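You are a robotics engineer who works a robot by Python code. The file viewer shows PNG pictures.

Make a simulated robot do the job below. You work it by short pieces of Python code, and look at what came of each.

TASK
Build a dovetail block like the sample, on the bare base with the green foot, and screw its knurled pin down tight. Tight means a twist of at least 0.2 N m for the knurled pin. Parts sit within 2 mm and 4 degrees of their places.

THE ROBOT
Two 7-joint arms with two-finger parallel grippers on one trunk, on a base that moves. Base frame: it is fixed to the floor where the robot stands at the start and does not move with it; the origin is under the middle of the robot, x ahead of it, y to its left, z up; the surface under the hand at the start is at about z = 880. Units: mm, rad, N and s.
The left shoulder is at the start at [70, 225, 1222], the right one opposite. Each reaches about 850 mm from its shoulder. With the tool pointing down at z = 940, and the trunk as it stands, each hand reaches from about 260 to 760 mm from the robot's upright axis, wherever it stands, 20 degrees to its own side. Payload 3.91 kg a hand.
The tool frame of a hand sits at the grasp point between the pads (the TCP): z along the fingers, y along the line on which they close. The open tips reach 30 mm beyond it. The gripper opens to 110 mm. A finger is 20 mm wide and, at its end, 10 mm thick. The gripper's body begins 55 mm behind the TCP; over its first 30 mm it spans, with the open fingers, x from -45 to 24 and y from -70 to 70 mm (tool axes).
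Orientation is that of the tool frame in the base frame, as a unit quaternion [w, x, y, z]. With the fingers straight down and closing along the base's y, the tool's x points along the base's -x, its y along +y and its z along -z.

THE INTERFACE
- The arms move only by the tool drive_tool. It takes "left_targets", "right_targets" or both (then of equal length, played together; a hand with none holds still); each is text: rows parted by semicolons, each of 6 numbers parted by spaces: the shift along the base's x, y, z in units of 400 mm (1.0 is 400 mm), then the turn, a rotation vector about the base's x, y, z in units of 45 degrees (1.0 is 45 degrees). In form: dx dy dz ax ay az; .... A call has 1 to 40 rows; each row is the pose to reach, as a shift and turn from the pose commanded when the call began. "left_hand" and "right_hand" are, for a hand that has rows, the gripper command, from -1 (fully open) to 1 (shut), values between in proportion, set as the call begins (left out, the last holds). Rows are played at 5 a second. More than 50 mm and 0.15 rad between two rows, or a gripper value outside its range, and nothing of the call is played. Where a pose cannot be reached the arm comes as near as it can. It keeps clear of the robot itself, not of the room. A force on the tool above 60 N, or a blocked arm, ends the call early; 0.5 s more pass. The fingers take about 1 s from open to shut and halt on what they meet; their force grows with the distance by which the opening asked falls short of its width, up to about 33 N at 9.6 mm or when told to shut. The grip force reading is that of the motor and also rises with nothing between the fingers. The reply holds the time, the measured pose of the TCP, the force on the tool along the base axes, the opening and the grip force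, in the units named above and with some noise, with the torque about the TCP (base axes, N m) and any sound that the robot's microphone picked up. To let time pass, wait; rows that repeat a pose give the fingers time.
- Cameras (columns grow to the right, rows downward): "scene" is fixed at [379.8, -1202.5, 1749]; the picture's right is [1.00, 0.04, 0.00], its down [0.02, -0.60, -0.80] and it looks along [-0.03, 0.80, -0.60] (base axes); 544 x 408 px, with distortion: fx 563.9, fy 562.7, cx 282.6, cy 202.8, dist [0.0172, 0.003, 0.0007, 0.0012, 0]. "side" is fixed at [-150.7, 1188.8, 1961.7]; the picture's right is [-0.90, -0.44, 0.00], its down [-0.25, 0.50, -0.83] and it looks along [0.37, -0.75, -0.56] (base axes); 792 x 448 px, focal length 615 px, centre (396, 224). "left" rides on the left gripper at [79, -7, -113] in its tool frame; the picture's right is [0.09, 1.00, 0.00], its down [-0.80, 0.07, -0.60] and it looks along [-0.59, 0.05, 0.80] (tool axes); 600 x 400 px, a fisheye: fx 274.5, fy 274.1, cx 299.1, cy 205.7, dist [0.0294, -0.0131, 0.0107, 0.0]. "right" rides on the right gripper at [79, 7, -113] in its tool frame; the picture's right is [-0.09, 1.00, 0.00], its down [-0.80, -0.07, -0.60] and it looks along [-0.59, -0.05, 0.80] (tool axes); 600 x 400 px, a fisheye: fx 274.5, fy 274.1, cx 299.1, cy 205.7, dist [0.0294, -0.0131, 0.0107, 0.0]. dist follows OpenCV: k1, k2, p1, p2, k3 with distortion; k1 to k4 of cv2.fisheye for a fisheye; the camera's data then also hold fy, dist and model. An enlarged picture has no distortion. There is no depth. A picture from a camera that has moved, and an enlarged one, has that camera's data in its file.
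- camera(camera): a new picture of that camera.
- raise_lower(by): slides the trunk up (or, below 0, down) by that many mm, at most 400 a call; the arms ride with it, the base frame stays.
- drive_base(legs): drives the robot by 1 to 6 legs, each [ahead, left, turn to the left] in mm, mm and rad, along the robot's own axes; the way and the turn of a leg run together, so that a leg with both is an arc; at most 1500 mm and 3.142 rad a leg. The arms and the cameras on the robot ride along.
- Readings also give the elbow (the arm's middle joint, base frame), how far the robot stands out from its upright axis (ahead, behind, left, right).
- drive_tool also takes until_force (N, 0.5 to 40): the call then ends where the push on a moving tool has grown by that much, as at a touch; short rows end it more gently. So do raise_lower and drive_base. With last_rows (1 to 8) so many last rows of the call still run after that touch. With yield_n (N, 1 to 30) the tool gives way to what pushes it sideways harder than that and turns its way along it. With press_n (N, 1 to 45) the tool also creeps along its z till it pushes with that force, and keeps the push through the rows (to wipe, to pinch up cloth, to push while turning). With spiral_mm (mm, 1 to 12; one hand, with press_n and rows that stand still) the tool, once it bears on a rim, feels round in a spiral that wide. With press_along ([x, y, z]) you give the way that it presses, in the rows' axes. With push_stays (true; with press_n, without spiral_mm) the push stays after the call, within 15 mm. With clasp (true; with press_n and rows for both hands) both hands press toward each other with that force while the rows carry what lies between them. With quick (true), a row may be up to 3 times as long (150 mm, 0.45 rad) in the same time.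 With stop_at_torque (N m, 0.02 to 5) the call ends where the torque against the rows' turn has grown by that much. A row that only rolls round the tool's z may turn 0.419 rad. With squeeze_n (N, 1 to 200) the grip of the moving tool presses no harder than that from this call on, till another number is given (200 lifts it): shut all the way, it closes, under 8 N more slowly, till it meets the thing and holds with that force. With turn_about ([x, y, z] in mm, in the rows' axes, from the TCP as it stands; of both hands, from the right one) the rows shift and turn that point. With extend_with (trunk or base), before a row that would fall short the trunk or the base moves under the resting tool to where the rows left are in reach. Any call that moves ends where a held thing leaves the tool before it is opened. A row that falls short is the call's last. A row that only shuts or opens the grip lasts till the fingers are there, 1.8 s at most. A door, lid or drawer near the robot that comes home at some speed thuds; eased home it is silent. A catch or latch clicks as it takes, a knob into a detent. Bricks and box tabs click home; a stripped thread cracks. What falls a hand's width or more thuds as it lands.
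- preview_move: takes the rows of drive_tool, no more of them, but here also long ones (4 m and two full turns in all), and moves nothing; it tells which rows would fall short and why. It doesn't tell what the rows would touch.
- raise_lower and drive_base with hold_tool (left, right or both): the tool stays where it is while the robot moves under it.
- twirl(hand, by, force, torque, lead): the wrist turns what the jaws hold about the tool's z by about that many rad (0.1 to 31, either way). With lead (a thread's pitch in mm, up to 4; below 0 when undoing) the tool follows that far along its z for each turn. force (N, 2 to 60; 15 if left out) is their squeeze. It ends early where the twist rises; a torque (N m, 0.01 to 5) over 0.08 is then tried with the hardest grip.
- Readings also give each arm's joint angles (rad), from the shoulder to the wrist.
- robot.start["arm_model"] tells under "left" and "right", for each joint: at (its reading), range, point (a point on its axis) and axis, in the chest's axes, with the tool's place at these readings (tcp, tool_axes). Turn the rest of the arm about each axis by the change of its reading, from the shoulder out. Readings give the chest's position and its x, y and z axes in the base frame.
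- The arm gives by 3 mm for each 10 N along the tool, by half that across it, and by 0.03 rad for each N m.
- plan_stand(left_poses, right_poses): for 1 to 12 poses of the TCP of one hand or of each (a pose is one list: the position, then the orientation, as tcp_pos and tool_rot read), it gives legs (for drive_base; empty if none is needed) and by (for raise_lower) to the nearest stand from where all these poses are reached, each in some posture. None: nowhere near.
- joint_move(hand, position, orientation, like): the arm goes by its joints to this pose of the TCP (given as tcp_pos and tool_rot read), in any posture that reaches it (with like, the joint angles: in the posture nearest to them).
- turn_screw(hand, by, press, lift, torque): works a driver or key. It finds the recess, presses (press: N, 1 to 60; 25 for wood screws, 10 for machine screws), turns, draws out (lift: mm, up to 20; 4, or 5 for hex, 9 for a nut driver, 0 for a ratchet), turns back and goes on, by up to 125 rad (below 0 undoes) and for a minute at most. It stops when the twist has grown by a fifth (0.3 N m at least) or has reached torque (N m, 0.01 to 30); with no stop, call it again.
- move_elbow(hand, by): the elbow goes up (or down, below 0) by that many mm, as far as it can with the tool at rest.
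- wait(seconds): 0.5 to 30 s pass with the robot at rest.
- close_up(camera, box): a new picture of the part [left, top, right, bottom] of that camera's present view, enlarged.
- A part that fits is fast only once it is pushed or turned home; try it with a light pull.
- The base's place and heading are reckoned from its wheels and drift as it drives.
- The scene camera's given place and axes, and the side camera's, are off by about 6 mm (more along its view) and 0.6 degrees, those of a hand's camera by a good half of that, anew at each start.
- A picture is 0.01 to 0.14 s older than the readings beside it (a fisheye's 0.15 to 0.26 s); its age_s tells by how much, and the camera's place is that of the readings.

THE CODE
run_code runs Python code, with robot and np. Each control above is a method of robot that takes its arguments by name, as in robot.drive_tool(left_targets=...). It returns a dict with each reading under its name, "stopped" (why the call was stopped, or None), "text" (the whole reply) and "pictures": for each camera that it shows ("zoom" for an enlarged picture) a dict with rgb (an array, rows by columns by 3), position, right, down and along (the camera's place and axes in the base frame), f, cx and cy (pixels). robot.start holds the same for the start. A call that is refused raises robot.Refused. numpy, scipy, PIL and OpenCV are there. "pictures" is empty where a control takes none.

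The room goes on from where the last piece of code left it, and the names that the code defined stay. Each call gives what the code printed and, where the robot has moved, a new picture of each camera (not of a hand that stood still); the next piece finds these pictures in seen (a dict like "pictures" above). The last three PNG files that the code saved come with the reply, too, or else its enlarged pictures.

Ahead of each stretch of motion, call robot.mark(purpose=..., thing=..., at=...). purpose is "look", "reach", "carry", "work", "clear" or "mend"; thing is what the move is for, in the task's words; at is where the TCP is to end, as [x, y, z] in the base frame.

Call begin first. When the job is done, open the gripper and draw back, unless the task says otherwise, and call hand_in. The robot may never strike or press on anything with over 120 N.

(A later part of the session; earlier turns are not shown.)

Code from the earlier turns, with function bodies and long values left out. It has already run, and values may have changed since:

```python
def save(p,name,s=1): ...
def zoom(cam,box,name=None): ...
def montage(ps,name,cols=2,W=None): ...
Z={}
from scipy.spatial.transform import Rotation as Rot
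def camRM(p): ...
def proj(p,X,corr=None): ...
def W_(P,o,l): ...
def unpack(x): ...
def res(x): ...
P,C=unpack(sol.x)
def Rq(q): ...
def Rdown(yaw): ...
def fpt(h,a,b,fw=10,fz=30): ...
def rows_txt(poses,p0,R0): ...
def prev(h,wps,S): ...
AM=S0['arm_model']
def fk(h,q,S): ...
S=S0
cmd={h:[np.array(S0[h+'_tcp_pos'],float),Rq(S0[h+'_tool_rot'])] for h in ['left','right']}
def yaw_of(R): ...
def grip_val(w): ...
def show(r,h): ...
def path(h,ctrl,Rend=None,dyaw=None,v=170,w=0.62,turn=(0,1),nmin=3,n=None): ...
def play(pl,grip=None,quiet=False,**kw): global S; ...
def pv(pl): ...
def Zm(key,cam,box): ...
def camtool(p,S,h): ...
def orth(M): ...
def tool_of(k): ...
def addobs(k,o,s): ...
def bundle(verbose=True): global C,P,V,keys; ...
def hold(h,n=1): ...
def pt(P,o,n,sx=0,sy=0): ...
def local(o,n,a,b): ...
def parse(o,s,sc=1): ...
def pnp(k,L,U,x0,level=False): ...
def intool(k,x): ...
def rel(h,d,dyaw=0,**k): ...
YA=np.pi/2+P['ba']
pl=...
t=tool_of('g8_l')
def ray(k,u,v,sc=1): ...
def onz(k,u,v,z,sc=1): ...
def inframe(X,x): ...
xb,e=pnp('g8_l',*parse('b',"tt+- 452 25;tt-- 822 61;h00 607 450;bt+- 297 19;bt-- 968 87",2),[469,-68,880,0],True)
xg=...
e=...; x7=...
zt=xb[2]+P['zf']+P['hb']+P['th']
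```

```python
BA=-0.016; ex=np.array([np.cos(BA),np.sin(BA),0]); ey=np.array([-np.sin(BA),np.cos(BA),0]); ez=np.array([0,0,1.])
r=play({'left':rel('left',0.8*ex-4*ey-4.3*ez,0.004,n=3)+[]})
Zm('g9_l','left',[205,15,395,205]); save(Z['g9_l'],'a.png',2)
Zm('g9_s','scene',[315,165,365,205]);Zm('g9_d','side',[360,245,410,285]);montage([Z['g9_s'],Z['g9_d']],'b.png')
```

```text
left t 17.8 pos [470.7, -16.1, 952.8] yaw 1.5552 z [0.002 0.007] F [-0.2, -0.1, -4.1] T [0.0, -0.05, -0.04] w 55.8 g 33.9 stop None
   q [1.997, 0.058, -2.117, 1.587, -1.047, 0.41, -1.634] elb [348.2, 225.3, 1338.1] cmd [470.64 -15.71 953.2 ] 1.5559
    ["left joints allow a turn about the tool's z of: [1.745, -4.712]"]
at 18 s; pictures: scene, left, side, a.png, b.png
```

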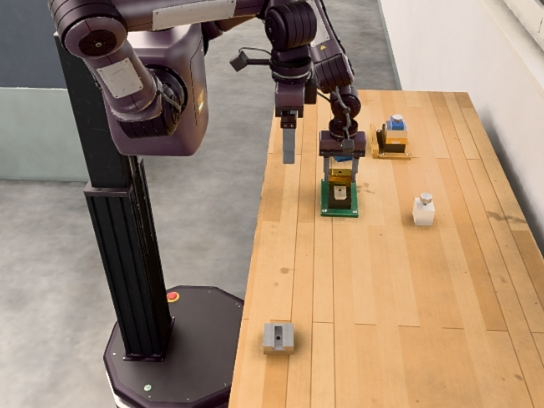

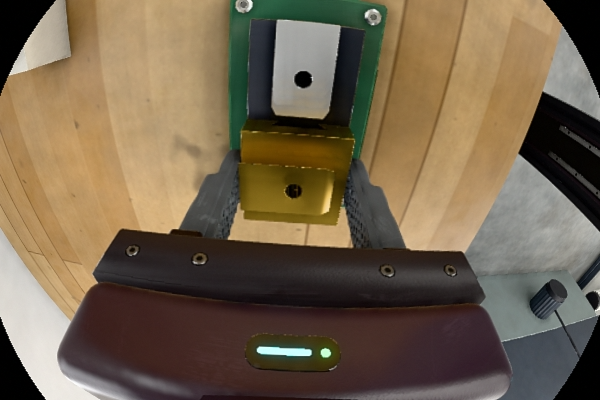

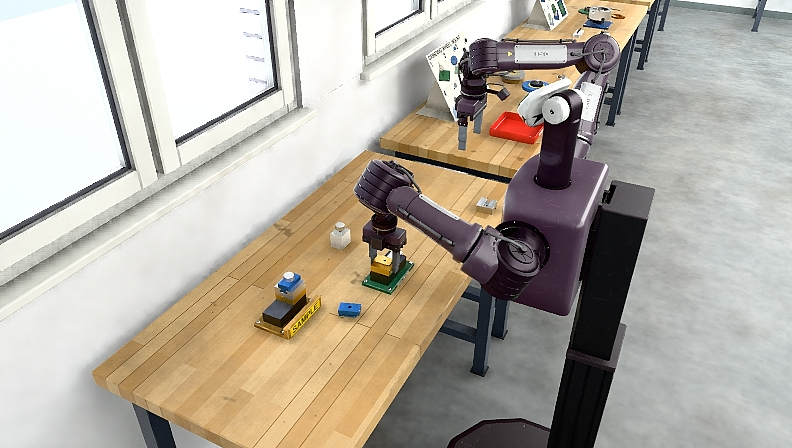

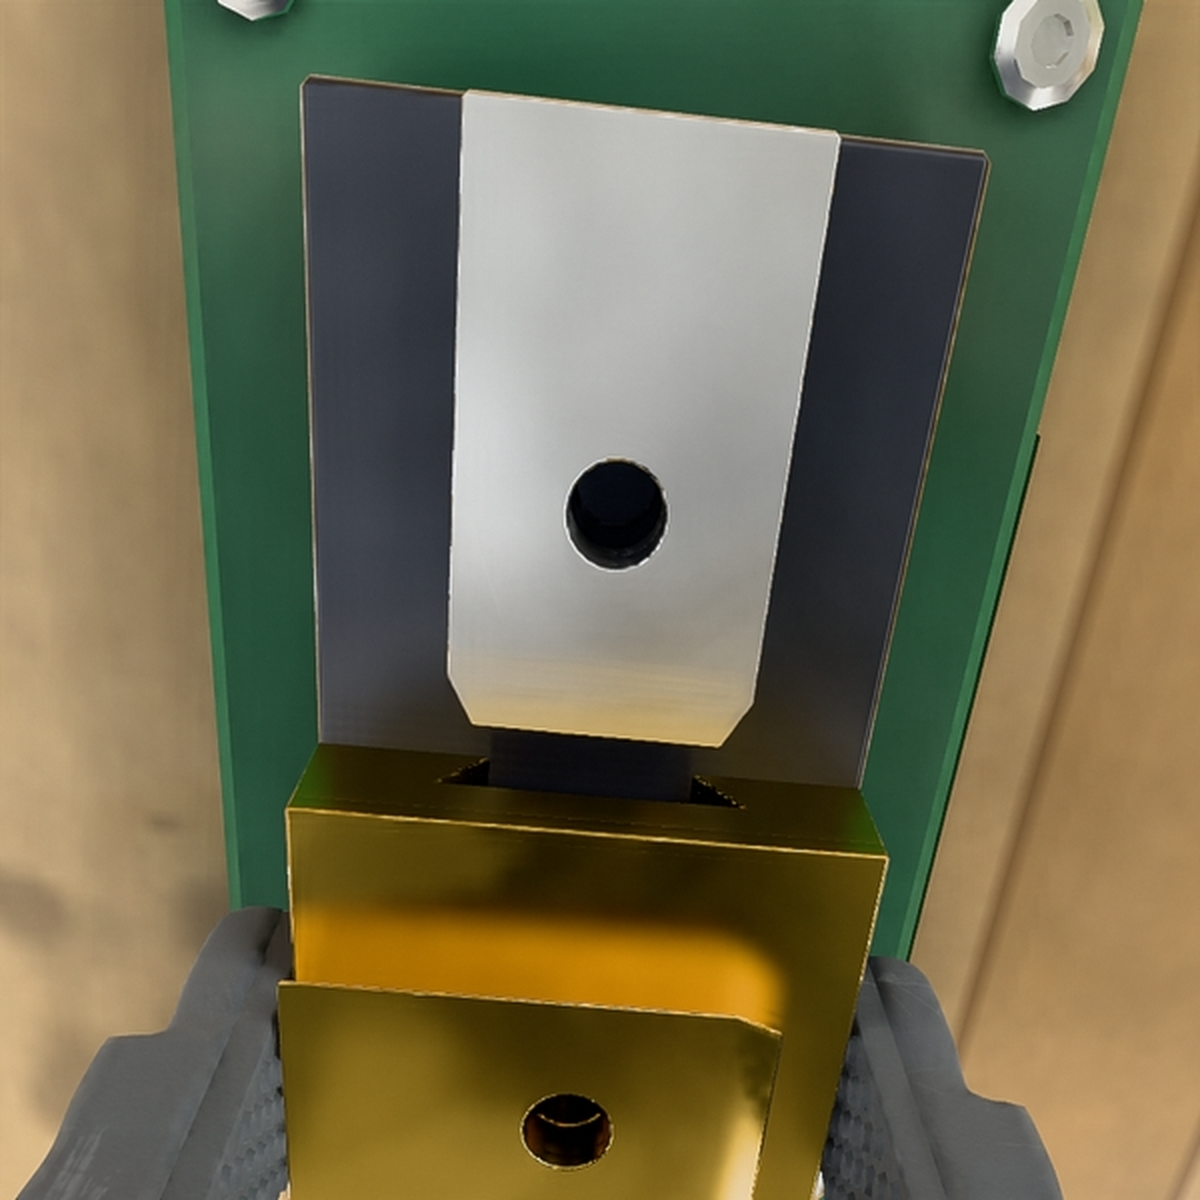

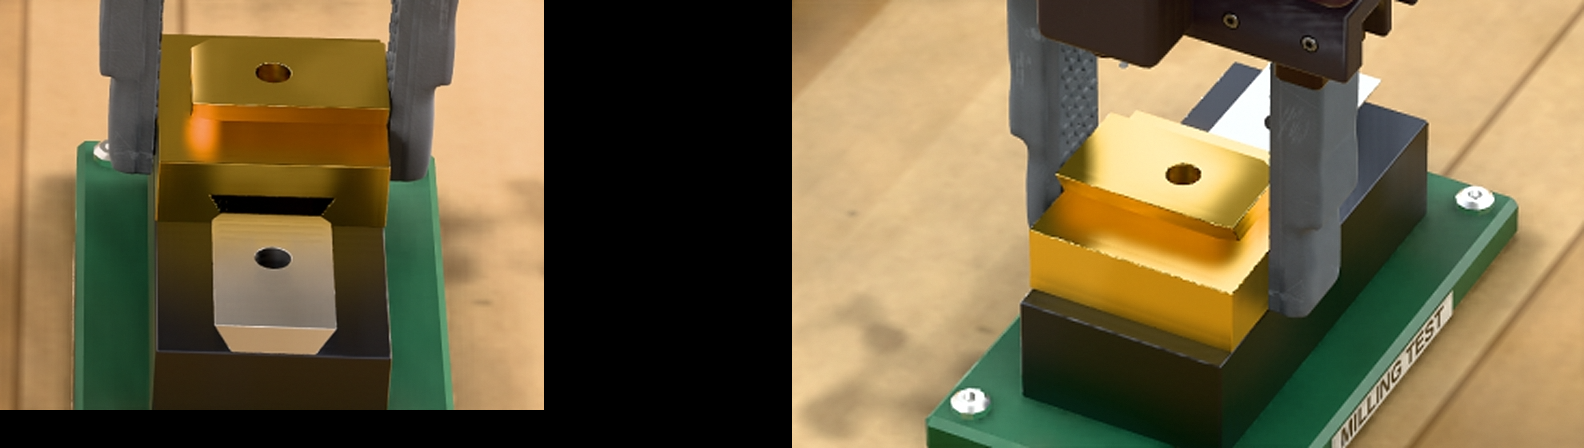

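```python
def seq(h,ds): return [(cmd[h][0]+np.array(d,float),cmd[h][1]) for d in ds]
robot.mark(purpose='work',thing='slide the gold block onto the base dovetail',at=[469.5,-68.6,952.5])
ds=[-1.5*ey-1.0*ez,-4*ey-1.3*ez]+[-s*ey-1.3*ez for s in [7,10,14,19,24,29,34,39,44,48,51,53,54.5]]
r=play({'left':seq('left',ds)},until_force=12)
Zm('g10_l','left',[205,65,395,255]); save(Z['g10_l'],'a.png',1.5)
Zm('g10_s','scene',[315,172,365,212]);Zm('g10_d','side',[365,238,415,278]);montage([Z['g10_s'],Z['g10_d']],'b.png')
```

```text
left t 21.2 pos [470.2, -66.5, 952.7] yaw 1.5566 z [0.002 0.007] F [0.8, -0.8, 0.0] T [-0.12, 0.1, 0.0] w 55.8 g 32.7 stop stopped in row 14 (left hand): the force on the tool changed by as much as was asked; the commanded pose now lies on the row's line, as far along as the tool got
   q [1.967, -0.086, -2.091, 1.449, -1.068, 0.454, -1.609] elb [345.6, 183.0, 1325.6] cmd [470.2 -66.5 952.7] 1.5559
    ["left joints allow a turn about the tool's z of: [1.745, -4.712]", "stopped in row 14 (left hand): the force on the tool changed by as much as was asked; the commanded pose now lies on the row's line, as far along as the tool got"]
at 21 s; pictures: scene, left, side, a.png, b.png
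```

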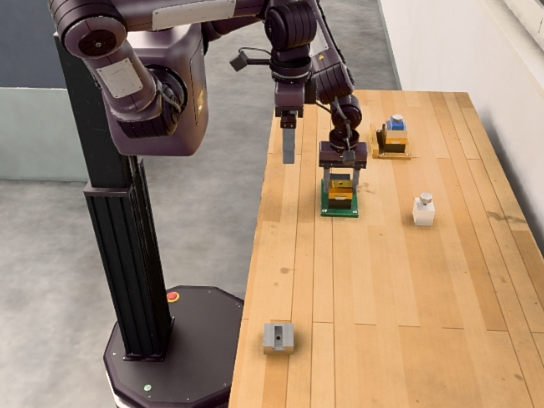

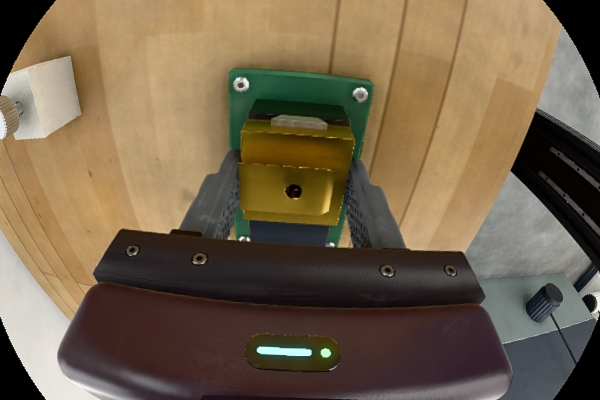

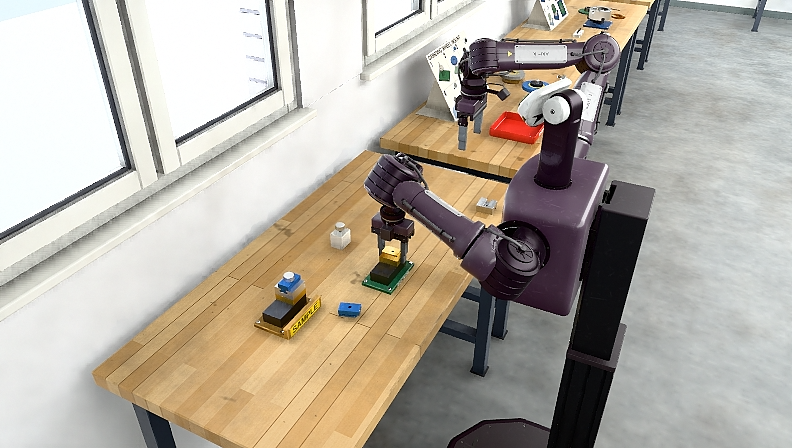

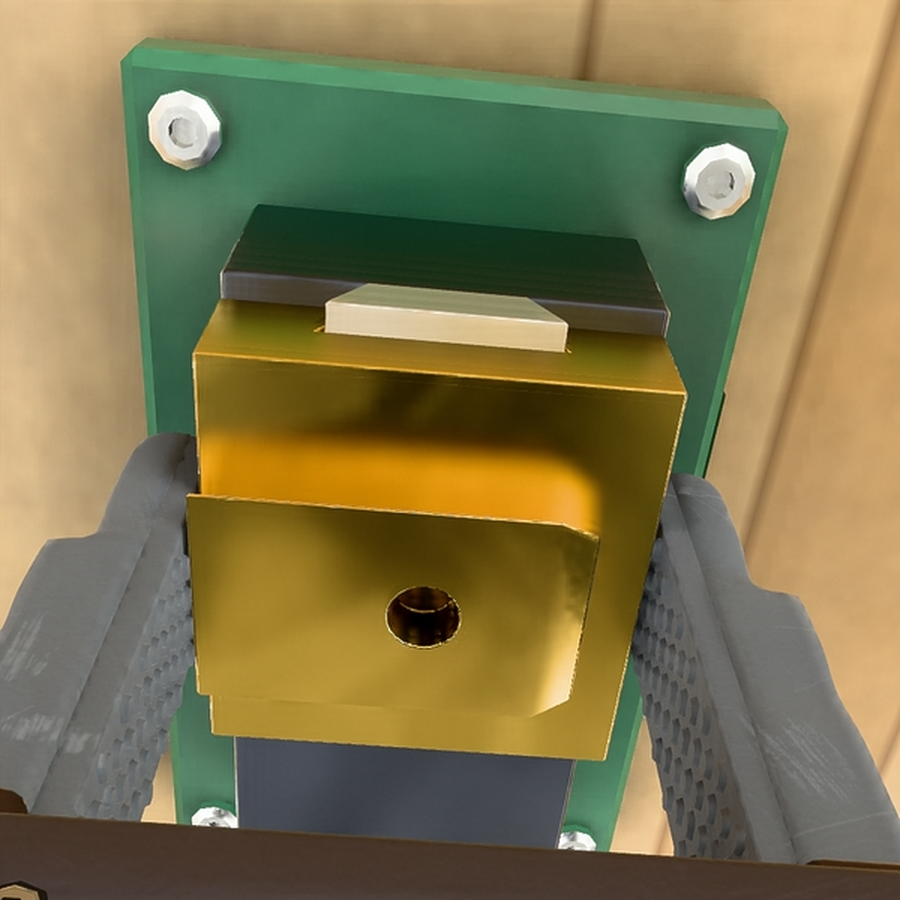

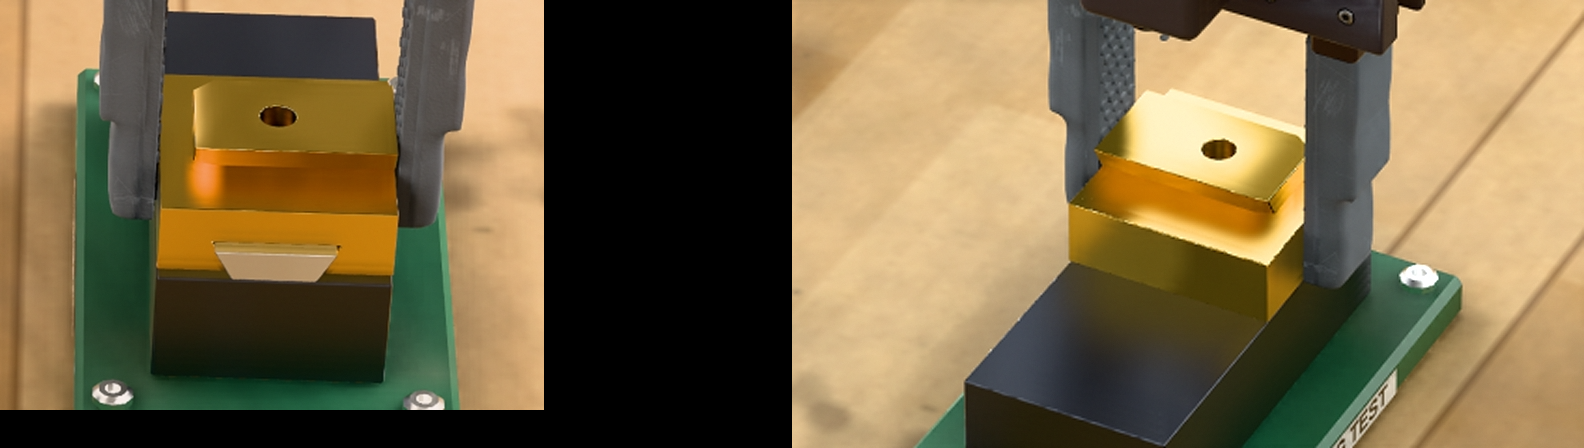

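```python
r=play({'left':seq('left',[-s*ey for s in [1.5,3,4,5,6,7,7.8]])},until_force=26)
Zm('g11_l','left',[205,65,395,255]); save(Z['g11_l'],'a.png',1.5)
Zm('g11_s','scene',[315,172,365,212]);Zm('g11_d','side',[365,238,415,278]);montage([Z['g11_s'],Z['g11_d']],'b.png')
```

```text
left t 23.0 pos [469.6, -68.2, 952.7] yaw 1.5566 z [0.002 0.007] F [-0.7, 9.3, 2.9] T [0.03, 0.2, -0.1] w 55.8 g 33.1 stop None
   q [1.962, -0.108, -2.091, 1.424, -1.073, 0.461, -1.611] elb [347.0, 174.8, 1327.2] cmd [470.08 -74.3  952.7 ] 1.5559
    ["left joints allow a turn about the tool's z of: [1.745, -4.712]"]
at 23 s; pictures: scene, left, side, a.png, b.png
```

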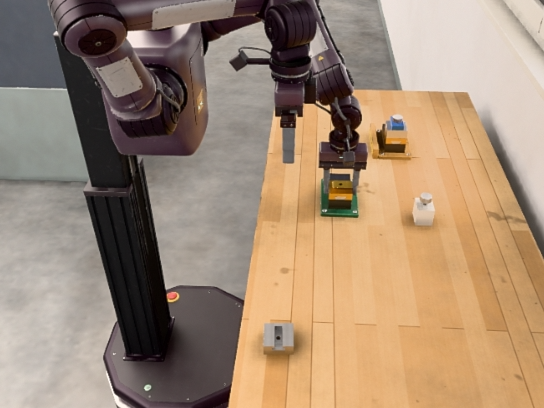

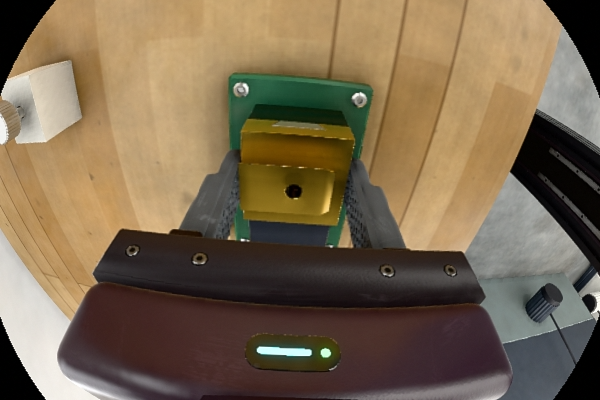

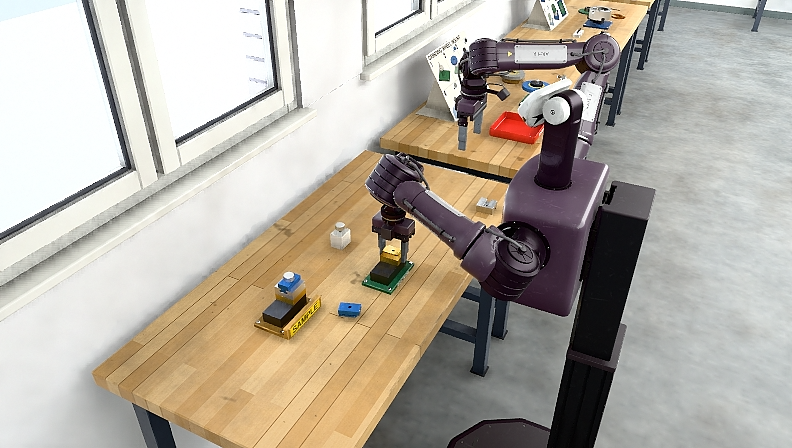

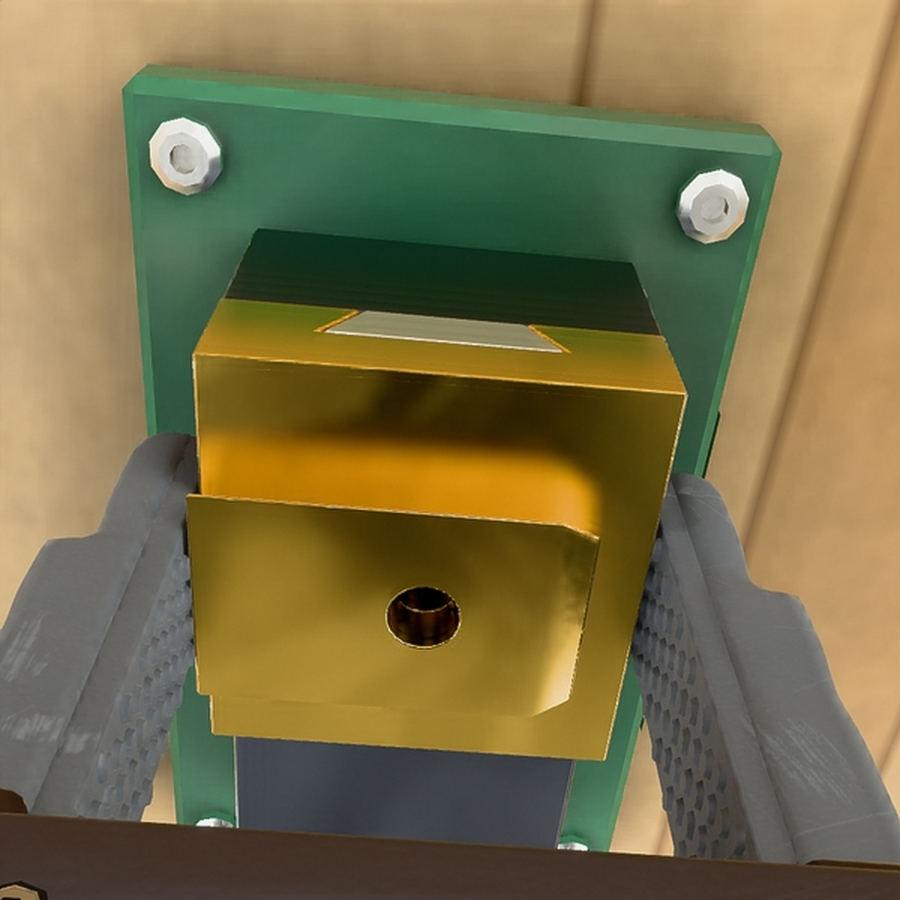

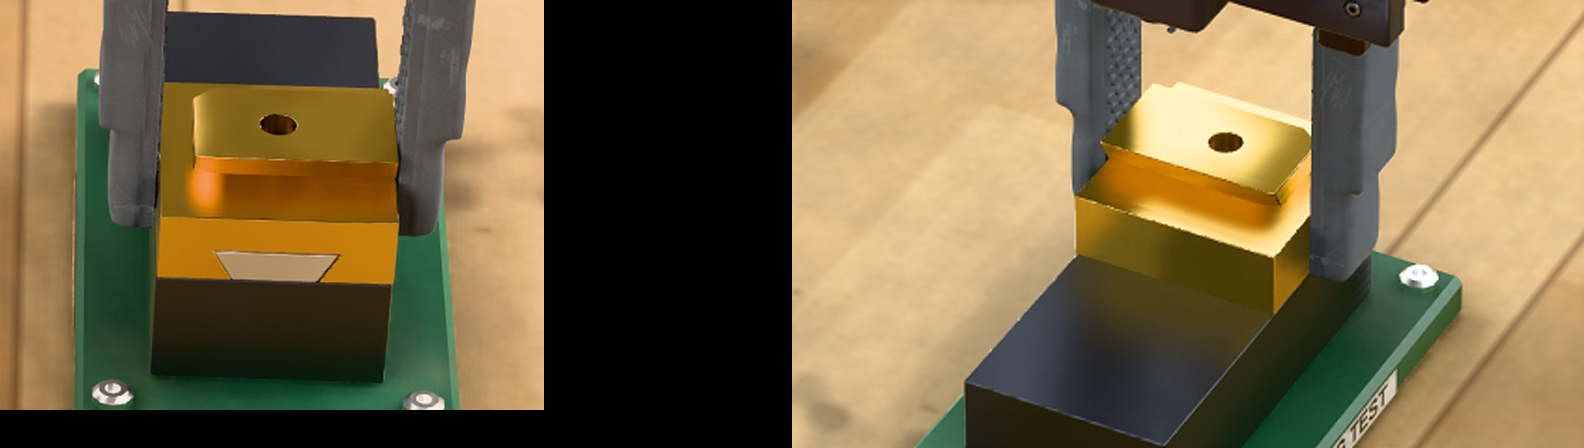

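```python
robot.mark(purpose='clear',thing='gold dovetail block',at=[470,-68,990])
r=play({'left':seq('left',[1.5*ey,2.5*ey,3*ey])},{'left':grip_val(70)})
Zm('g12_l','left',[205,65,395,255]); Zm('p12_l','left',[0,45,110,155])
if r['left_width']>64:
    robot.mark(purpose='reach',thing='blue T-slide block',at=[486.8,149.5,962])
    r=play({'left':path('left',[[470,-71,1010],[486.8,149.5,1010],[486.8,148.5,962]],Rdown(0.327),turn=(0.15,0.95))})
Zm('u1_l','left',[240,90,350,200])
montage([Z['g12_l'],Z['p12_l'],Z['u1_l']],'a.png')
prev('right',[(338,-501,980,.043),(338,-501,914,.043),(338,-501,1000,.043),(380,-280,1020,1.6),(415,-68,1000,3.125),(415,-68,973,3.125),(468,-68,973,3.125),(468,-68,1050,3.125),(667,-112,1050,1.57),(667,-112,968,1.57),(667,-112,1080,1.57),(468,-68,1080,1.57),(468,-68,1010,1.57)],S)
```

```text
left t 23.9 pos [469.4, -70.3, 950.0] yaw 1.5567 z [-0.003  0.003] F [-0.7, 0.4, 0.3] T [0.01, 0.01, -0.01] w 69.7 g 0.0 stop None
   q [1.96, -0.096, -2.089, 1.436, -1.065, 0.454, -1.609] elb [348.8, 181.6, 1325.2] cmd [470.12 -71.3  952.7 ] 1.5559
    ["left joints allow a turn about the tool's z of: [1.745, -4.712]"]
left t 27.2 pos [486.5, 151.3, 961.3] yaw 0.3234 z [-0.     0.002] F [0.4, 0.4, 0.8] T [0.01, 0.0, 0.02] w 69.7 g 0.1 stop None
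   q [2.283, 0.326, -2.552, 1.838, -0.735, 0.476, -3.009] elb [297.3, 310.3, 1398.9] cmd [486.8 148.5 962. ] 0.3270
    ["left joints allow a turn about the tool's z of: [0.0, -6.283]"]
right hand would fall short: row 5, 6, 7, 8, 9, 10, 11, 12, 13 (row 5: joint 1, 2 at its end (1 is at the shoulder); short by 38.0 mm and 0.262 rad; another posture of the arm reaches the last pose; with extend_with the robot looks for a place from which the rows are in reach)
at 27 s; pictures: scene, left, side, a.png
```

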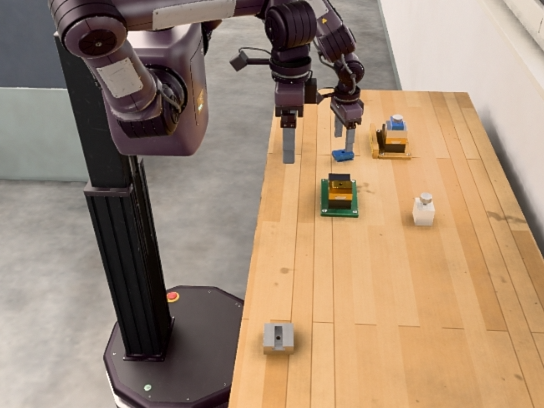

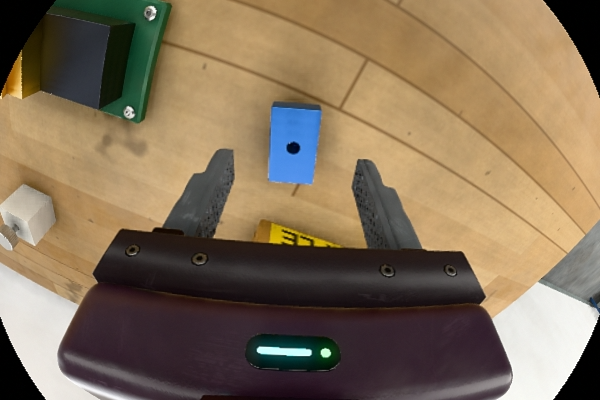

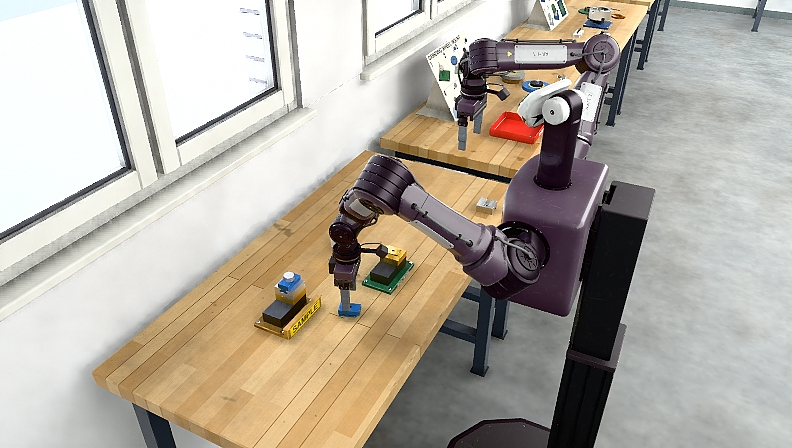

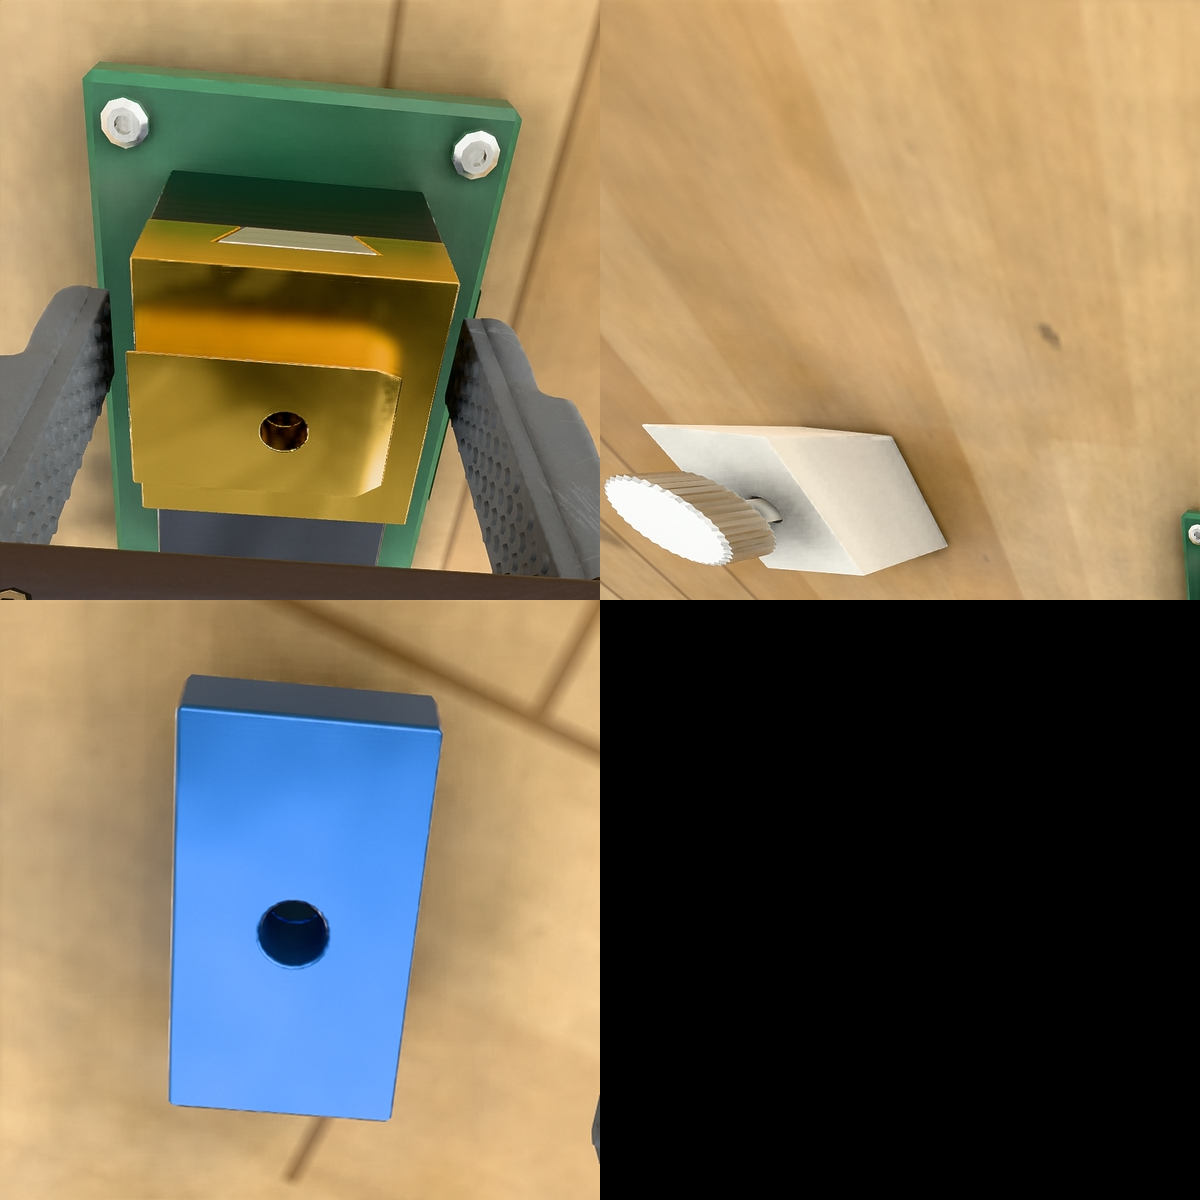

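```python
def rodr(a,t):
    K=np.array([[0,-a[2],a[1]],[a[2],0,-a[0]],[-a[1],a[0],0]]); return np.eye(3)+np.sin(t)*K+(1-np.cos(t))*K@K
def fk2(h,q):
    m=AM[h]; R=np.eye(3); t=np.zeros(3); pts=[];axs=[]
    for i in range(7):
        p=np.array(m['point'][i]); a=np.array(m['axis'][i]); a=a/np.linalg.norm(a); pts.append(R@p+t); axs.append(R@a)
        Ri=rodr(a,q[i]-m['at'][i]); t=R@(p-Ri@p)+t; R=R@Ri
    Cx=orth(np.array(S['chest axes']).T); c=np.array(S['chest position'])
    return Cx@(R@m['tcp']+t)+c, Cx@R@np.array(m['tool_axes']).T, np.array(pts)@Cx.T+c, np.array(axs)@Cx.T
def ik(h,p,R,q0,it=80):
    lo,hi=np.array(AM[h]['range']).T; q=np.array(q0,float); Rm=R.as_matrix()
    for _ in range(it):
        t,M,pts,ax=fk2(h,q); e=np.r_[(np.array(p)-t)/300,Rot.from_matrix(Rm@M.T).as_rotvec()]
        if np.linalg.norm(e)<1e-4: return q,True
        J=np.r_[np.cross(ax,t-pts).T/300,ax.T]; dq=J.T@np.linalg.solve(J@J.T+1e-3*np.eye(6),e); q=np.clip(q+dq*min(1,.4/np.abs(dq).max()),lo,hi)
    return q,False
rng=np.random.default_rng(0); lo,hi=np.array(AM['right']['range']).T
for nm,p,y in [('pick0',(338,-501,960),.04),('pickpi',(338,-501,960),3.18),('placepi',(415,-68,973),3.125),('homepi',(469,-68,973),3.125),('home0',(469,-68,973),0),('pin',(668,-112,968),1.57)]:
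    sols=[]
    for i in range(60):
        q,ok=ik('right',p,Rdown(y),rng.uniform(lo,hi))
        if ok: sols.append(q)
    sols.sort(key=lambda q:q[0]); print(nm,len(sols)); last=None
    for q in sols:
        if last is None or np.abs(q-last).max()>0.35: print('  ',q.round(2),fk2('right',q)[2][3].round(0),'margin',np.minimum(q-lo,hi-q).min().round(2)); last=q
```

```text
pick0 16
   [-0.34  2.57 -0.62  2.   -0.26  0.5   2.18] [ 167. -397. 1447.] margin 0.0
   [-0.14  2.31 -0.52  1.98 -0.68  0.43  1.99] [ 114. -453. 1411.] margin 0.26
   [ 0.21  1.95 -0.51  1.92 -1.18  0.25  1.79] [  67. -507. 1323.] margin 0.29
   [ 1.68 -0.09  1.66  1.87  1.47  0.08  2.89] [ 370. -218. 1253.] margin 0.0
   [2.17 0.04 2.06 1.96 0.88 0.37 2.69] [ 323. -255. 1382.] margin 0.31
   [2.46 0.23 2.29 2.   0.42 0.48 2.49] [ 262. -307. 1438.] margin 0.28
   [ 2.86  0.64  2.55  2.   -0.38  0.49  2.13] [ 151. -413. 1440.] margin 0.01
pickpi 25
   [-0.34  2.57 -0.62  2.   -0.26  0.5  -0.96] [ 167. -397. 1447.] margin 0.0
   [-0.13  2.3  -0.52  1.98 -0.68  0.43 -1.15] [ 114. -454. 1411.] margin 0.26
   [ 0.22  1.94 -0.51  1.92 -1.19  0.24 -1.35] [  66. -508. 1321.] margin 0.28
   [ 1.68 -0.09  1.66  1.87  1.47  0.08 -0.25] [ 370. -218. 1253.] margin 0.0
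   [ 2.51  0.27  2.32  2.    0.33  0.5  -0.69] [ 250. -317. 1443.] margin 0.24
placepi 12
   [ 1.74  0.48 -1.71  1.91 -1.47  0.12 -0.12] [ 343. -344. 1265.] margin 0.0
   [ 2.26  0.27 -2.3   2.   -0.85  0.41  0.08] [ 306. -289. 1397.] margin 0.27
   [ 2.48  0.04 -2.57  2.03 -0.42  0.5   0.26] [ 269. -224. 1447.] margin 0.0
homepi 8
   [ 1.73  0.42 -1.73  1.68 -1.47  0.14 -0.29] [ 350. -327. 1264.] margin 0.0
home0 3
   [ 1.73  0.42 -1.73  1.68 -1.47  0.14  2.83] [ 350. -327. 1264.] margin 0.0
pin 16
   [ 0.97 -0.15 -0.15  0.91  0.13 -1.88 -1.49] [ 325. -177. 1069.] margin 0.13
   [ 0.97 -0.17 -0.01  0.89 -0.29 -1.88 -1.15] [ 326. -174. 1071.] margin 0.13
   [ 1.04 -0.15 -0.32  0.78  0.72 -1.88 -1.97] [ 335. -174. 1088.] margin 0.12
   [ 1.18 -0.13  0.2   0.52 -1.12 -1.84 -0.42] [ 353. -188. 1125.] margin 0.17
   [ 1.22 -0.23 -0.3   0.44  1.19 -1.79 -2.42] [ 349. -149. 1138.] margin 0.17
   [ 1.47 -0.07 -0.22  0.03 -1.28 -1.35 -0.21] [ 370. -200. 1212.] margin 0.0
   [ 1.67 -0.2  -2.56  0.32 -1.26  0.98  0.63] [ 363. -154. 1232.] margin 0.0
at 27 s; pictures: none, as the robot has not moved
```

```python
def best(h,p,R,q0,it=40):
    lo,hi=np.array(AM[h]['range']).T; q,ok=ik(h,p,R,q0,150)
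    if not ok: return q,-1
    mg=lambda q:np.minimum(q-lo,hi-q)[:6].min()
    for _ in range(it):
        t,M,pts,ax=fk2(h,q); J=np.r_[np.cross(ax,t-pts).T/300,ax.T]; n=np.linalg.svd(J)[2][-1]; imp=False
        for s in (.08,-.08):
            q2,ok=ik(h,p,R,np.clip(q+s*n,lo,hi),15)
            if ok and mg(q2)>mg(q)+1e-3: q=q2; imp=True; break
        if not imp: break
    return q,mg(q)
KP=[('hov',(338,-501,965),.04),('pick',(338,-501,913),.04),('mid',(380,-280,985),1.6),('pre',(412,-68,975),3.125),('home',(469,-68,971),3.125),('up',(469,-68,1020),3.125),('pin',(668,-112,968),1.57),('pinup',(668,-112,1030),1.57),('over',(469,-68,1070),1.57),('in',(469,-68,1008),1.57)]
print('elbow down')
for dz in [0,60,100,140,180,220]:
    print(dz,[(n,round(float(best('right',np.array(p)-[0,0,dz],Rdown(y),[.5,.8,-.8,1.6,1.0,-1.3,0-y+1])[1]),2),round(float(best('right',np.array(p)-[0,0,dz],Rdown(y),[.5,.2,0,1.6,0,-1.6,0-y+1])[1]),2)) for n,p,y in KP])
print('family A')
for dy in [0,100,200]:
  for dz in [-100,0,100,200]:
    print(dy,dz,[(n,round(float(best('right',np.array(p)-[0,dy,dz],Rdown(y),[-.5,2.3,0,2,-1,.4,2-y])[1]),2)) for n,p,y in KP])
print('left')
for dz in [0,60,100,140,180,220]:
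    print(dz,[(round(float(best('left',np.array(p)-[0,0,dz],Rdown(y),S['left_joint angles'])[1]),2)) for p,y in [((487,150,922),.33),((470,-12,995),1.55),((469,-68,995),1.55),((668,-112,968),1.55),((469,-68,1070),1.55)]])
```

```text
elbow down
0 [('hov', -1.0, -1.0), ('pick', -1.0, -1.0), ('mid', -1.0, -1.0), ('pre', -1.0, -1.0), ('home', -1.0, -1.0), ('up', -1.0, -1.0), ('pin', 0.13, 0.13), ('pinup', 0.02, 0.01), ('over', -1.0, -1.0), ('in', -1.0, -1.0)]
60 [('hov', -1.0, -1.0), ('pick', -1.0, 0.04), ('mid', -1.0, -1.0), ('pre', -1.0, -1.0), ('home', -1.0, -1.0), ('up', -1.0, -1.0), ('pin', 0.26, 0.34), ('pinup', 0.12, 0.12), ('over', -1.0, -1.0), ('in', -1.0, -1.0)]
100 [('hov', -1.0, -1.0), ('pick', 0.15, 0.15), ('mid', -1.0, -1.0), ('pre', -1.0, -1.0), ('home', 0.02, 0.02), ('up', -1.0, -1.0), ('pin', 0.34, 0.34), ('pinup', 0.21, 0.21), ('over', -1.0, -1.0), ('in', -1.0, -1.0)]
140 [('hov', 0.12, 0.12), ('pick', 0.26, 0.26), ('mid', 0.06, 0.06), ('pre', 0.09, 0.09), ('home', 0.13, 0.13), ('up', -1.0, -1.0), ('pin', 0.33, 0.33), ('pinup', 0.34, 0.34), ('over', -1.0, -1.0), ('in', 0.03, 0.03)]
180 [('hov', 0.23, 0.23), ('pick', 0.37, 0.37), ('mid', 0.18, 0.18), ('pre', 0.2, 0.2), ('home', 0.23, 0.23), ('up', 0.1, 0.1), ('pin', 0.29, 0.29), ('pinup', 0.34, 0.34), ('over', -1.0, -1.0), ('in', 0.14, 0.14)]
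220 [('hov', 0.34, 0.34), ('pick', 0.53, 0.53), ('mid', 0.29, 0.29), ('pre', 0.31, 0.31), ('home', 0.34, 0.34), ('up', 0.21, 0.21), ('pin', -1.0, -1.0), ('pinup', 0.32, 0.32), ('over', 0.08, 0.08), ('in', 0.24, 0.24)]
family A
0 -100 [('hov', 0.31), ('pick', 0.39), ('mid', 0.27), ('pre', -1.0), ('home', -1.0), ('up', -1.0), ('pin', -1.0), ('pinup', -1.0), ('over', -1.0), ('in', -1.0)]
0 0 [('hov', 0.45), ('pick', 0.55), ('mid', 0.29), ('pre', -1.0), ('home', -1.0), ('up', -1.0), ('pin', -1.0), ('pinup', -1.0), ('over', -1.0), ('in', -1.0)]
0 100 [('hov', 0.62), ('pick', 0.59), ('mid', 0.27), ('pre', -1.0), ('home', -1.0), ('up', -1.0), ('pin', -1.0), ('pinup', -1.0), ('over', -1.0), ('in', -1.0)]
0 200 [('hov', 0.17), ('pick', -1.0), ('mid', -1.0), ('pre', -1.0), ('home', -1.0), ('up', -1.0), ('pin', -1.0), ('pinup', -1.0), ('over', -1.0), ('in', -1.0)]
100 -100 [('hov', 0.32), ('pick', 0.4), ('mid', 0.27), ('pre', 0.13), ('home', 0.06), ('up', -1.0), ('pin', -1.0), ('pinup', -1.0), ('over', -1.0), ('in', -1.0)]
100 0 [('hov', 0.48), ('pick', 0.56), ('mid', 0.41), ('pre', 0.12), ('home', 0.04), ('up', 0.08), ('pin', -1.0), ('pinup', -1.0), ('over', 0.06), ('in', 0.07)]
100 100 [('hov', 0.63), ('pick', 0.46), ('mid', 0.47), ('pre', -1.0), ('home', -1.0), ('up', -1.0), ('pin', -1.0), ('pinup', -1.0), ('over', 0.04), ('in', -1.0)]
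100 200 [('hov', 0.07), ('pick', -1.0), ('mid', 0.09), ('pre', -1.0), ('home', -1.0), ('up', -1.0), ('pin', -1.0), ('pinup', -1.0), ('over', -1.0), ('in', -1.0)]
200 -100 [('hov', 0.37), ('pick', 0.45), ('mid', 0.27), ('pre', 0.25), ('home', 0.19), ('up', 0.13), ('pin', -1.0), ('pinup', -1.0), ('over', 0.06), ('in', 0.15)]
200 0 [('hov', 0.52), ('pick', 0.58), ('mid', 0.43), ('pre', 0.32), ('home', 0.23), ('up', 0.23), ('pin', -1.0), ('pinup', -1.0), ('over', 0.19), ('in', 0.24)]
200 100 [('hov', 0.34), ('pick', -1.0), ('mid', 0.55), ('pre', 0.17), ('home', 0.08), ('up', 0.15), ('pin', -1.0), ('pinup', -1.0), ('over', 0.22), ('in', 0.14)]
200 200 [('hov', -1.0), ('pick', -1.0), ('mid', 0.14), ('pre', -1.0), ('home', -1.0), ('up', -1.0), ('pin', -1.0), ('pinup', -1.0), ('over', 0.08), ('in', -1.0)]
left
0 [-1.0, 0.41, 0.32, -1.0, 0.32]
60 [-1.0, 0.42, 0.31, -1.0, 0.32]
100 [-1.0, 0.42, 0.31, -1.0, 0.31]
140 [-1.0, 0.43, 0.3, -1.0, 0.31]
180 [-1.0, 0.43, 0.29, -1.0, 0.3]
220 [-1.0, 0.42, 0.28, -1.0, 0.3]
at 27 s; pictures: none, as the robot has not moved
```

```python
from scipy.optimize import minimize
def best2(h,p,R,q0):
    lo,hi=np.array(AM[h]['range']).T; Rm=R.as_matrix()
    def eq(x):
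        t,M,_,_=fk2(h,x[:7]); return np.r_[(np.array(p)-t)/300,Rot.from_matrix(Rm@M.T).as_rotvec()]
    s=minimize(lambda x:-x[7]+0.002*np.sum((x[:7]-q0)**2),np.r_[q0,0],constraints=[{'type':'eq','fun':eq},{'type':'ineq','fun':lambda x:np.r_[x[:7]-lo-x[7],hi-x[:7]-x[7]]}],method='SLSQP',options={'maxiter':60})
    return s.x[:7],(s.x[7] if np.abs(eq(s.x)).max()<1e-3 else -9)
for dz in [0,100,190,210]:
    for p,y in [((487,150,962),.33),((487,150,922),.33),((480,100,1010),1.0),((470,-12,995),1.55),((469,-68,995),1.55)]:
        q,m=best2('left',np.array(p)-[0,0,dz],Rdown(y),np.array(S['left_joint angles'])); print(dz,p,q.round(2),round(m,2))
for dz in [195,205,215]:
    q0=np.array([.5,.6,0,1.4,0,-1.6,1])
    for n,p,y in KP:
        if n=='over': p=(469,-68,1066)
        q,m=best2('right',np.array(p)-[0,0,dz],Rdown(y),q0); print(dz,n,q.round(2),round(m,2),(fk2('right',q)[2][3]+[0,0,dz]).round(0))
        if m>-1: q0=q
def pose7(p,y): q=Rdown(y).as_quat(); return list(map(float,p))+[q[3],q[0],q[1],q[2]]
print(robot.plan_stand(left_poses=[pose7((487,150,922),.33),pose7((469,-68,995),1.55)],right_poses=[pose7(p,y) for n,p,y in KP])['text'])
```

```text
0 (487, 150, 962) [ 2.28  0.31 -2.56  1.82 -0.72  0.49 -3.  ] 0.0
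0 (487, 150, 922) [ 2.18  0.3  -2.57  1.79 -0.7   0.41 -3.  ] -0.0
0 (480, 100, 1010) [ 2.18  0.37 -2.19  1.77 -1.09  0.48 -2.38] 0.37
0 (470, -12, 995) [ 2.11  0.06 -2.13  1.61 -1.03  0.52 -1.63] 0.44
0 (469, -68, 995) [ 2.02 -0.08 -2.03  1.43 -1.14  0.51 -1.65] 0.32
100 (487, 150, 962) [ 2.02  0.27 -2.58  1.71 -0.65  0.32 -3.02] -0.02
100 (487, 150, 922) [ 1.91  0.25 -2.59  1.65 -0.62  0.27 -3.03] -0.03
100 (480, 100, 1010) [ 1.9   0.38 -2.17  1.7  -1.07  0.24 -2.42] 0.4
100 (470, -12, 995) [ 1.84  0.05 -2.13  1.52 -1.03  0.3  -1.69] 0.43
100 (469, -68, 995) [ 1.74 -0.09 -2.02  1.33 -1.15  0.27 -1.72] 0.31
190 (487, 150, 962) [ 1.77  0.22 -2.61  1.54 -0.58  0.23 -3.05] -0.05
190 (487, 150, 922) [ 1.66  0.18 -2.63  1.43 -0.54  0.21 -3.06] -0.06
190 (480, 100, 1010) [ 1.64  0.36 -2.13  1.55 -1.03  0.07 -2.52] 0.43
190 (470, -12, 995) [ 1.57  0.03 -2.12  1.34 -1.04  0.12 -1.81] 0.43
190 (469, -68, 995) [ 1.46 -0.11 -1.97  1.13 -1.17  0.05 -1.89] 0.29
210 (487, 150, 962) [ 1.72  0.2  -2.62  1.49 -0.56  0.21 -3.06] -0.05
210 (487, 150, 922) [ 1.61  0.16 -2.64  1.38 -0.52  0.2  -3.07] -0.07
210 (480, 100, 1010) [ 1.58  0.35 -2.12  1.51 -1.02  0.04 -2.54] 0.44
210 (470, -12, 995) [ 1.51  0.02 -2.1   1.29 -1.04  0.08 -1.86] 0.42
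210 (469, -68, 995) [ 1.38 -0.12 -1.94  1.07 -1.18 -0.   -1.94] 0.29
195 hov [ 0.02  0.01  0.82  1.71 -0.04 -1.73 -0.82] 0.27 [  90. -242. 1117.]
195 pick [ 0.01  0.02  0.76  1.57  0.23 -1.59 -1.02] 0.42 [  89. -243. 1117.]
195 mid [-0.2  -0.04  0.18  1.99 -0.01 -1.78 -1.77] 0.22 [  30. -216. 1118.]
195 pre [-0.01 -0.   -0.42  1.77 -0.03 -1.76 -2.68] 0.24 [  87. -215. 1116.]
195 home [ 0.15 -0.06 -0.36  1.56 -0.04 -1.73 -2.73] 0.28 [ 135. -198. 1124.]
195 up [ 0.18 -0.07 -0.37  1.67 -0.   -1.86 -2.75] 0.14 [ 143. -196. 1126.]
195 pin [ 1.04 -0.16 -0.09  0.22  0.   -1.27 -1.39] 0.19 [ 336. -174. 1284.]
195 pinup [ 1.07 -0.07 -0.17  0.37 -0.74 -1.39 -0.7 ] 0.34 [ 343. -201. 1290.]
195 over [ 0.22 -0.09 -0.36  1.75 -0.02 -1.99 -1.19] 0.02 [ 154. -190. 1129.]
195 in [ 0.17 -0.07 -0.37  1.65 -0.   -1.83 -1.2 ] 0.18 [ 140. -197. 1125.]
205 hov [ 0.02  0.01  0.82  1.69 -0.05 -1.71 -0.81] 0.3 [  90. -241. 1127.]
205 pick [ 0.05  0.11  0.94  1.43 -1.   -1.54  0.01] 0.47 [  97. -274. 1131.]
205 mid [-0.2  -0.06  0.2   1.97 -0.07 -1.76 -1.74] 0.25 [  29. -212. 1129.]
205 pre [-0.01 -0.   -0.42  1.75 -0.04 -1.73 -2.67] 0.27 [  85. -216. 1126.]
205 home [ 0.15 -0.07 -0.35  1.54 -0.07 -1.7  -2.7 ] 0.3 [ 134. -198. 1133.]
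205 up [ 0.17 -0.07 -0.37  1.65 -0.   -1.84 -2.75] 0.17 [ 141. -196. 1135.]
205 pin [ 1.08 -0.16 -0.08  0.12 -0.   -1.22 -1.38] -9 [ 341. -174. 1304.]
205 pinup [ 1.06 -0.07 -0.18  0.37 -0.68 -1.38 -0.76] 0.33 [ 341. -199. 1296.]
205 over [ 0.21 -0.09 -0.36  1.73 -0.02 -1.96 -1.19] 0.05 [ 151. -191. 1138.]
205 in [ 0.17 -0.07 -0.37  1.62 -0.   -1.8  -1.2 ] 0.2 [ 139. -197. 1134.]
215 hov [ 0.02  0.01  0.82  1.66 -0.06 -1.68 -0.8 ] 0.33 [  89. -241. 1137.]
215 pick [ 0.03  0.13  0.9   1.41 -0.95 -1.49  0.  ] 0.51 [  90. -279. 1141.]
215 mid [-0.21 -0.06  0.2   1.94 -0.08 -1.73 -1.73] 0.28 [  28. -212. 1139.]
215 pre [-0.01 -0.   -0.42  1.72 -0.04 -1.71 -2.67] 0.3 [  85. -216. 1136.]
215 home [ 0.15 -0.07 -0.34  1.51 -0.11 -1.68 -2.67] 0.33 [ 133. -198. 1143.]
215 up [ 0.17 -0.07 -0.37  1.63 -0.01 -1.81 -2.75] 0.2 [ 139. -197. 1145.]
215 pin [ 1.06 -0.15 -0.1   0.14 -0.06 -1.19 -1.33] -9 [ 338. -176. 1308.]
215 pinup [ 1.04 -0.08 -0.18  0.36 -0.6  -1.37 -0.82] 0.32 [ 339. -197. 1303.]
215 over [ 0.2  -0.08 -0.36  1.72 -0.02 -1.93 -1.19] 0.07 [ 148. -192. 1147.]
215 in [ 0.16 -0.06 -0.37  1.6  -0.   -1.78 -1.2 ] 0.23 [ 137. -198. 1144.]
legs: [[75.0, 75.0, 0.0]]
by: 0.0
at 27 s; pictures: scene, side
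```

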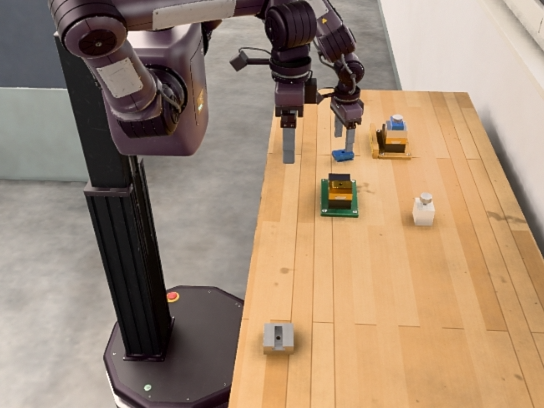

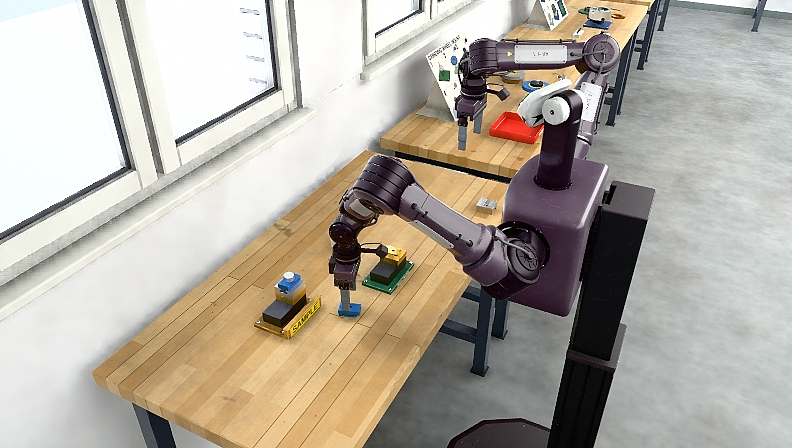

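```python
import time
def stand_eval(dx,dy,dth,dz,verbose=False):
    Rz=Rot.from_euler('z',-dth); out=[]
    for h,q0,L in [('left',np.array(S['left_joint angles']),[('ub',(487,150,922),.33),('uh',(469,-68,995),1.55)]),
                   ('right',np.array([-.2,2.2,-.5,1.9,-.7,.4,2]),[('pick',(338,-501,913),.04),('home',(469,-68,971),3.125),('pin',(668,-112,968),1.57),('pinup',(668,-112,1030),1.57),('over',(469,-68,1068),1.57)])]:
        for n,p,y in L:
            q,m=best2(h,Rz.apply(np.array(p)-[dx,dy,dz]),Rdown(y-dth),q0); out.append(round(float(m),2))
            if verbose: print(n,q.round(2),round(m,2))
            if m>-.3: q0=q
    return out
t0=time.time()
for dx in [60,120]:
    for dy in [60,120,180]:
        for dth in [-.15,0,.15]:
            for dz in [0]:
                o=stand_eval(dx,dy,dth,dz); print(dx,dy,dth,dz,o,min(o))
print(time.time()-t0)
```

```text
60 60 -0.15 0 [0.18, 0.37, 0.55, -0.14, -0.56, -0.59, -0.12] -0.59
60 60 0 0 [0.18, 0.2, 0.54, 0.03, -0.23, -0.23, 0.06] -0.23
60 60 0.15 0 [0.18, 0.02, 0.43, -0.86, 0.29, 0.23, 0.28] -0.86
60 120 -0.15 0 [0.29, 0.2, 0.56, 0.0, -0.44, -0.47, 0.03] -0.47
60 120 0 0 [0.28, -0.0, 0.57, 0.18, -0.14, -0.13, 0.18] -0.14
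60 120 0.15 0 [0.26, -0.24, 0.48, -1.19, 0.07, 0.1, 0.27] -1.19
60 180 -0.15 0 [0.36, -0.03, 0.57, 0.12, -0.36, -0.39, 0.13] -0.39
60 180 0 0 [0.34, -0.3, 0.61, -53.88, -0.07, -0.06, 0.25] -53.88
60 180 0.15 0 [0.21, -0.49, 0.56, 0.28, 0.13, 0.16, 0.27] -0.49
120 60 -0.15 0 [0.27, 0.37, 0.55, -7.73, -0.3, -0.3, -0.04] -7.73
120 60 0 0 [0.28, 0.22, 0.46, -2.53, 0.33, 0.29, 0.22] -2.53
120 60 0.15 0 [0.27, 0.06, 0.27, -1.58, 0.29, 0.24, 0.1] -1.58
120 120 -0.15 0 [0.37, 0.2, 0.57, -2.73, -0.19, -0.18, 0.12] -2.73
120 120 0 0 [0.39, 0.03, 0.5, -1.79, 0.01, 0.04, 0.18] -1.79
120 120 0.15 0 [0.36, -0.16, 0.35, -6.78, 0.25, 0.19, 0.06] -6.78
120 180 -0.15 0 [0.46, -0.0, 0.59, -3.68, -0.11, -0.09, 0.22] -3.68
120 180 0 0 [0.44, -0.22, 0.57, -3.79, 0.09, 0.12, 0.17] -3.79
120 180 0.15 0 [0.3, -0.42, 0.45, 0.03, 0.21, 0.14, -0.06] -0.42
6.151292562484741
at 27 s; pictures: none, as the robot has not moved
```

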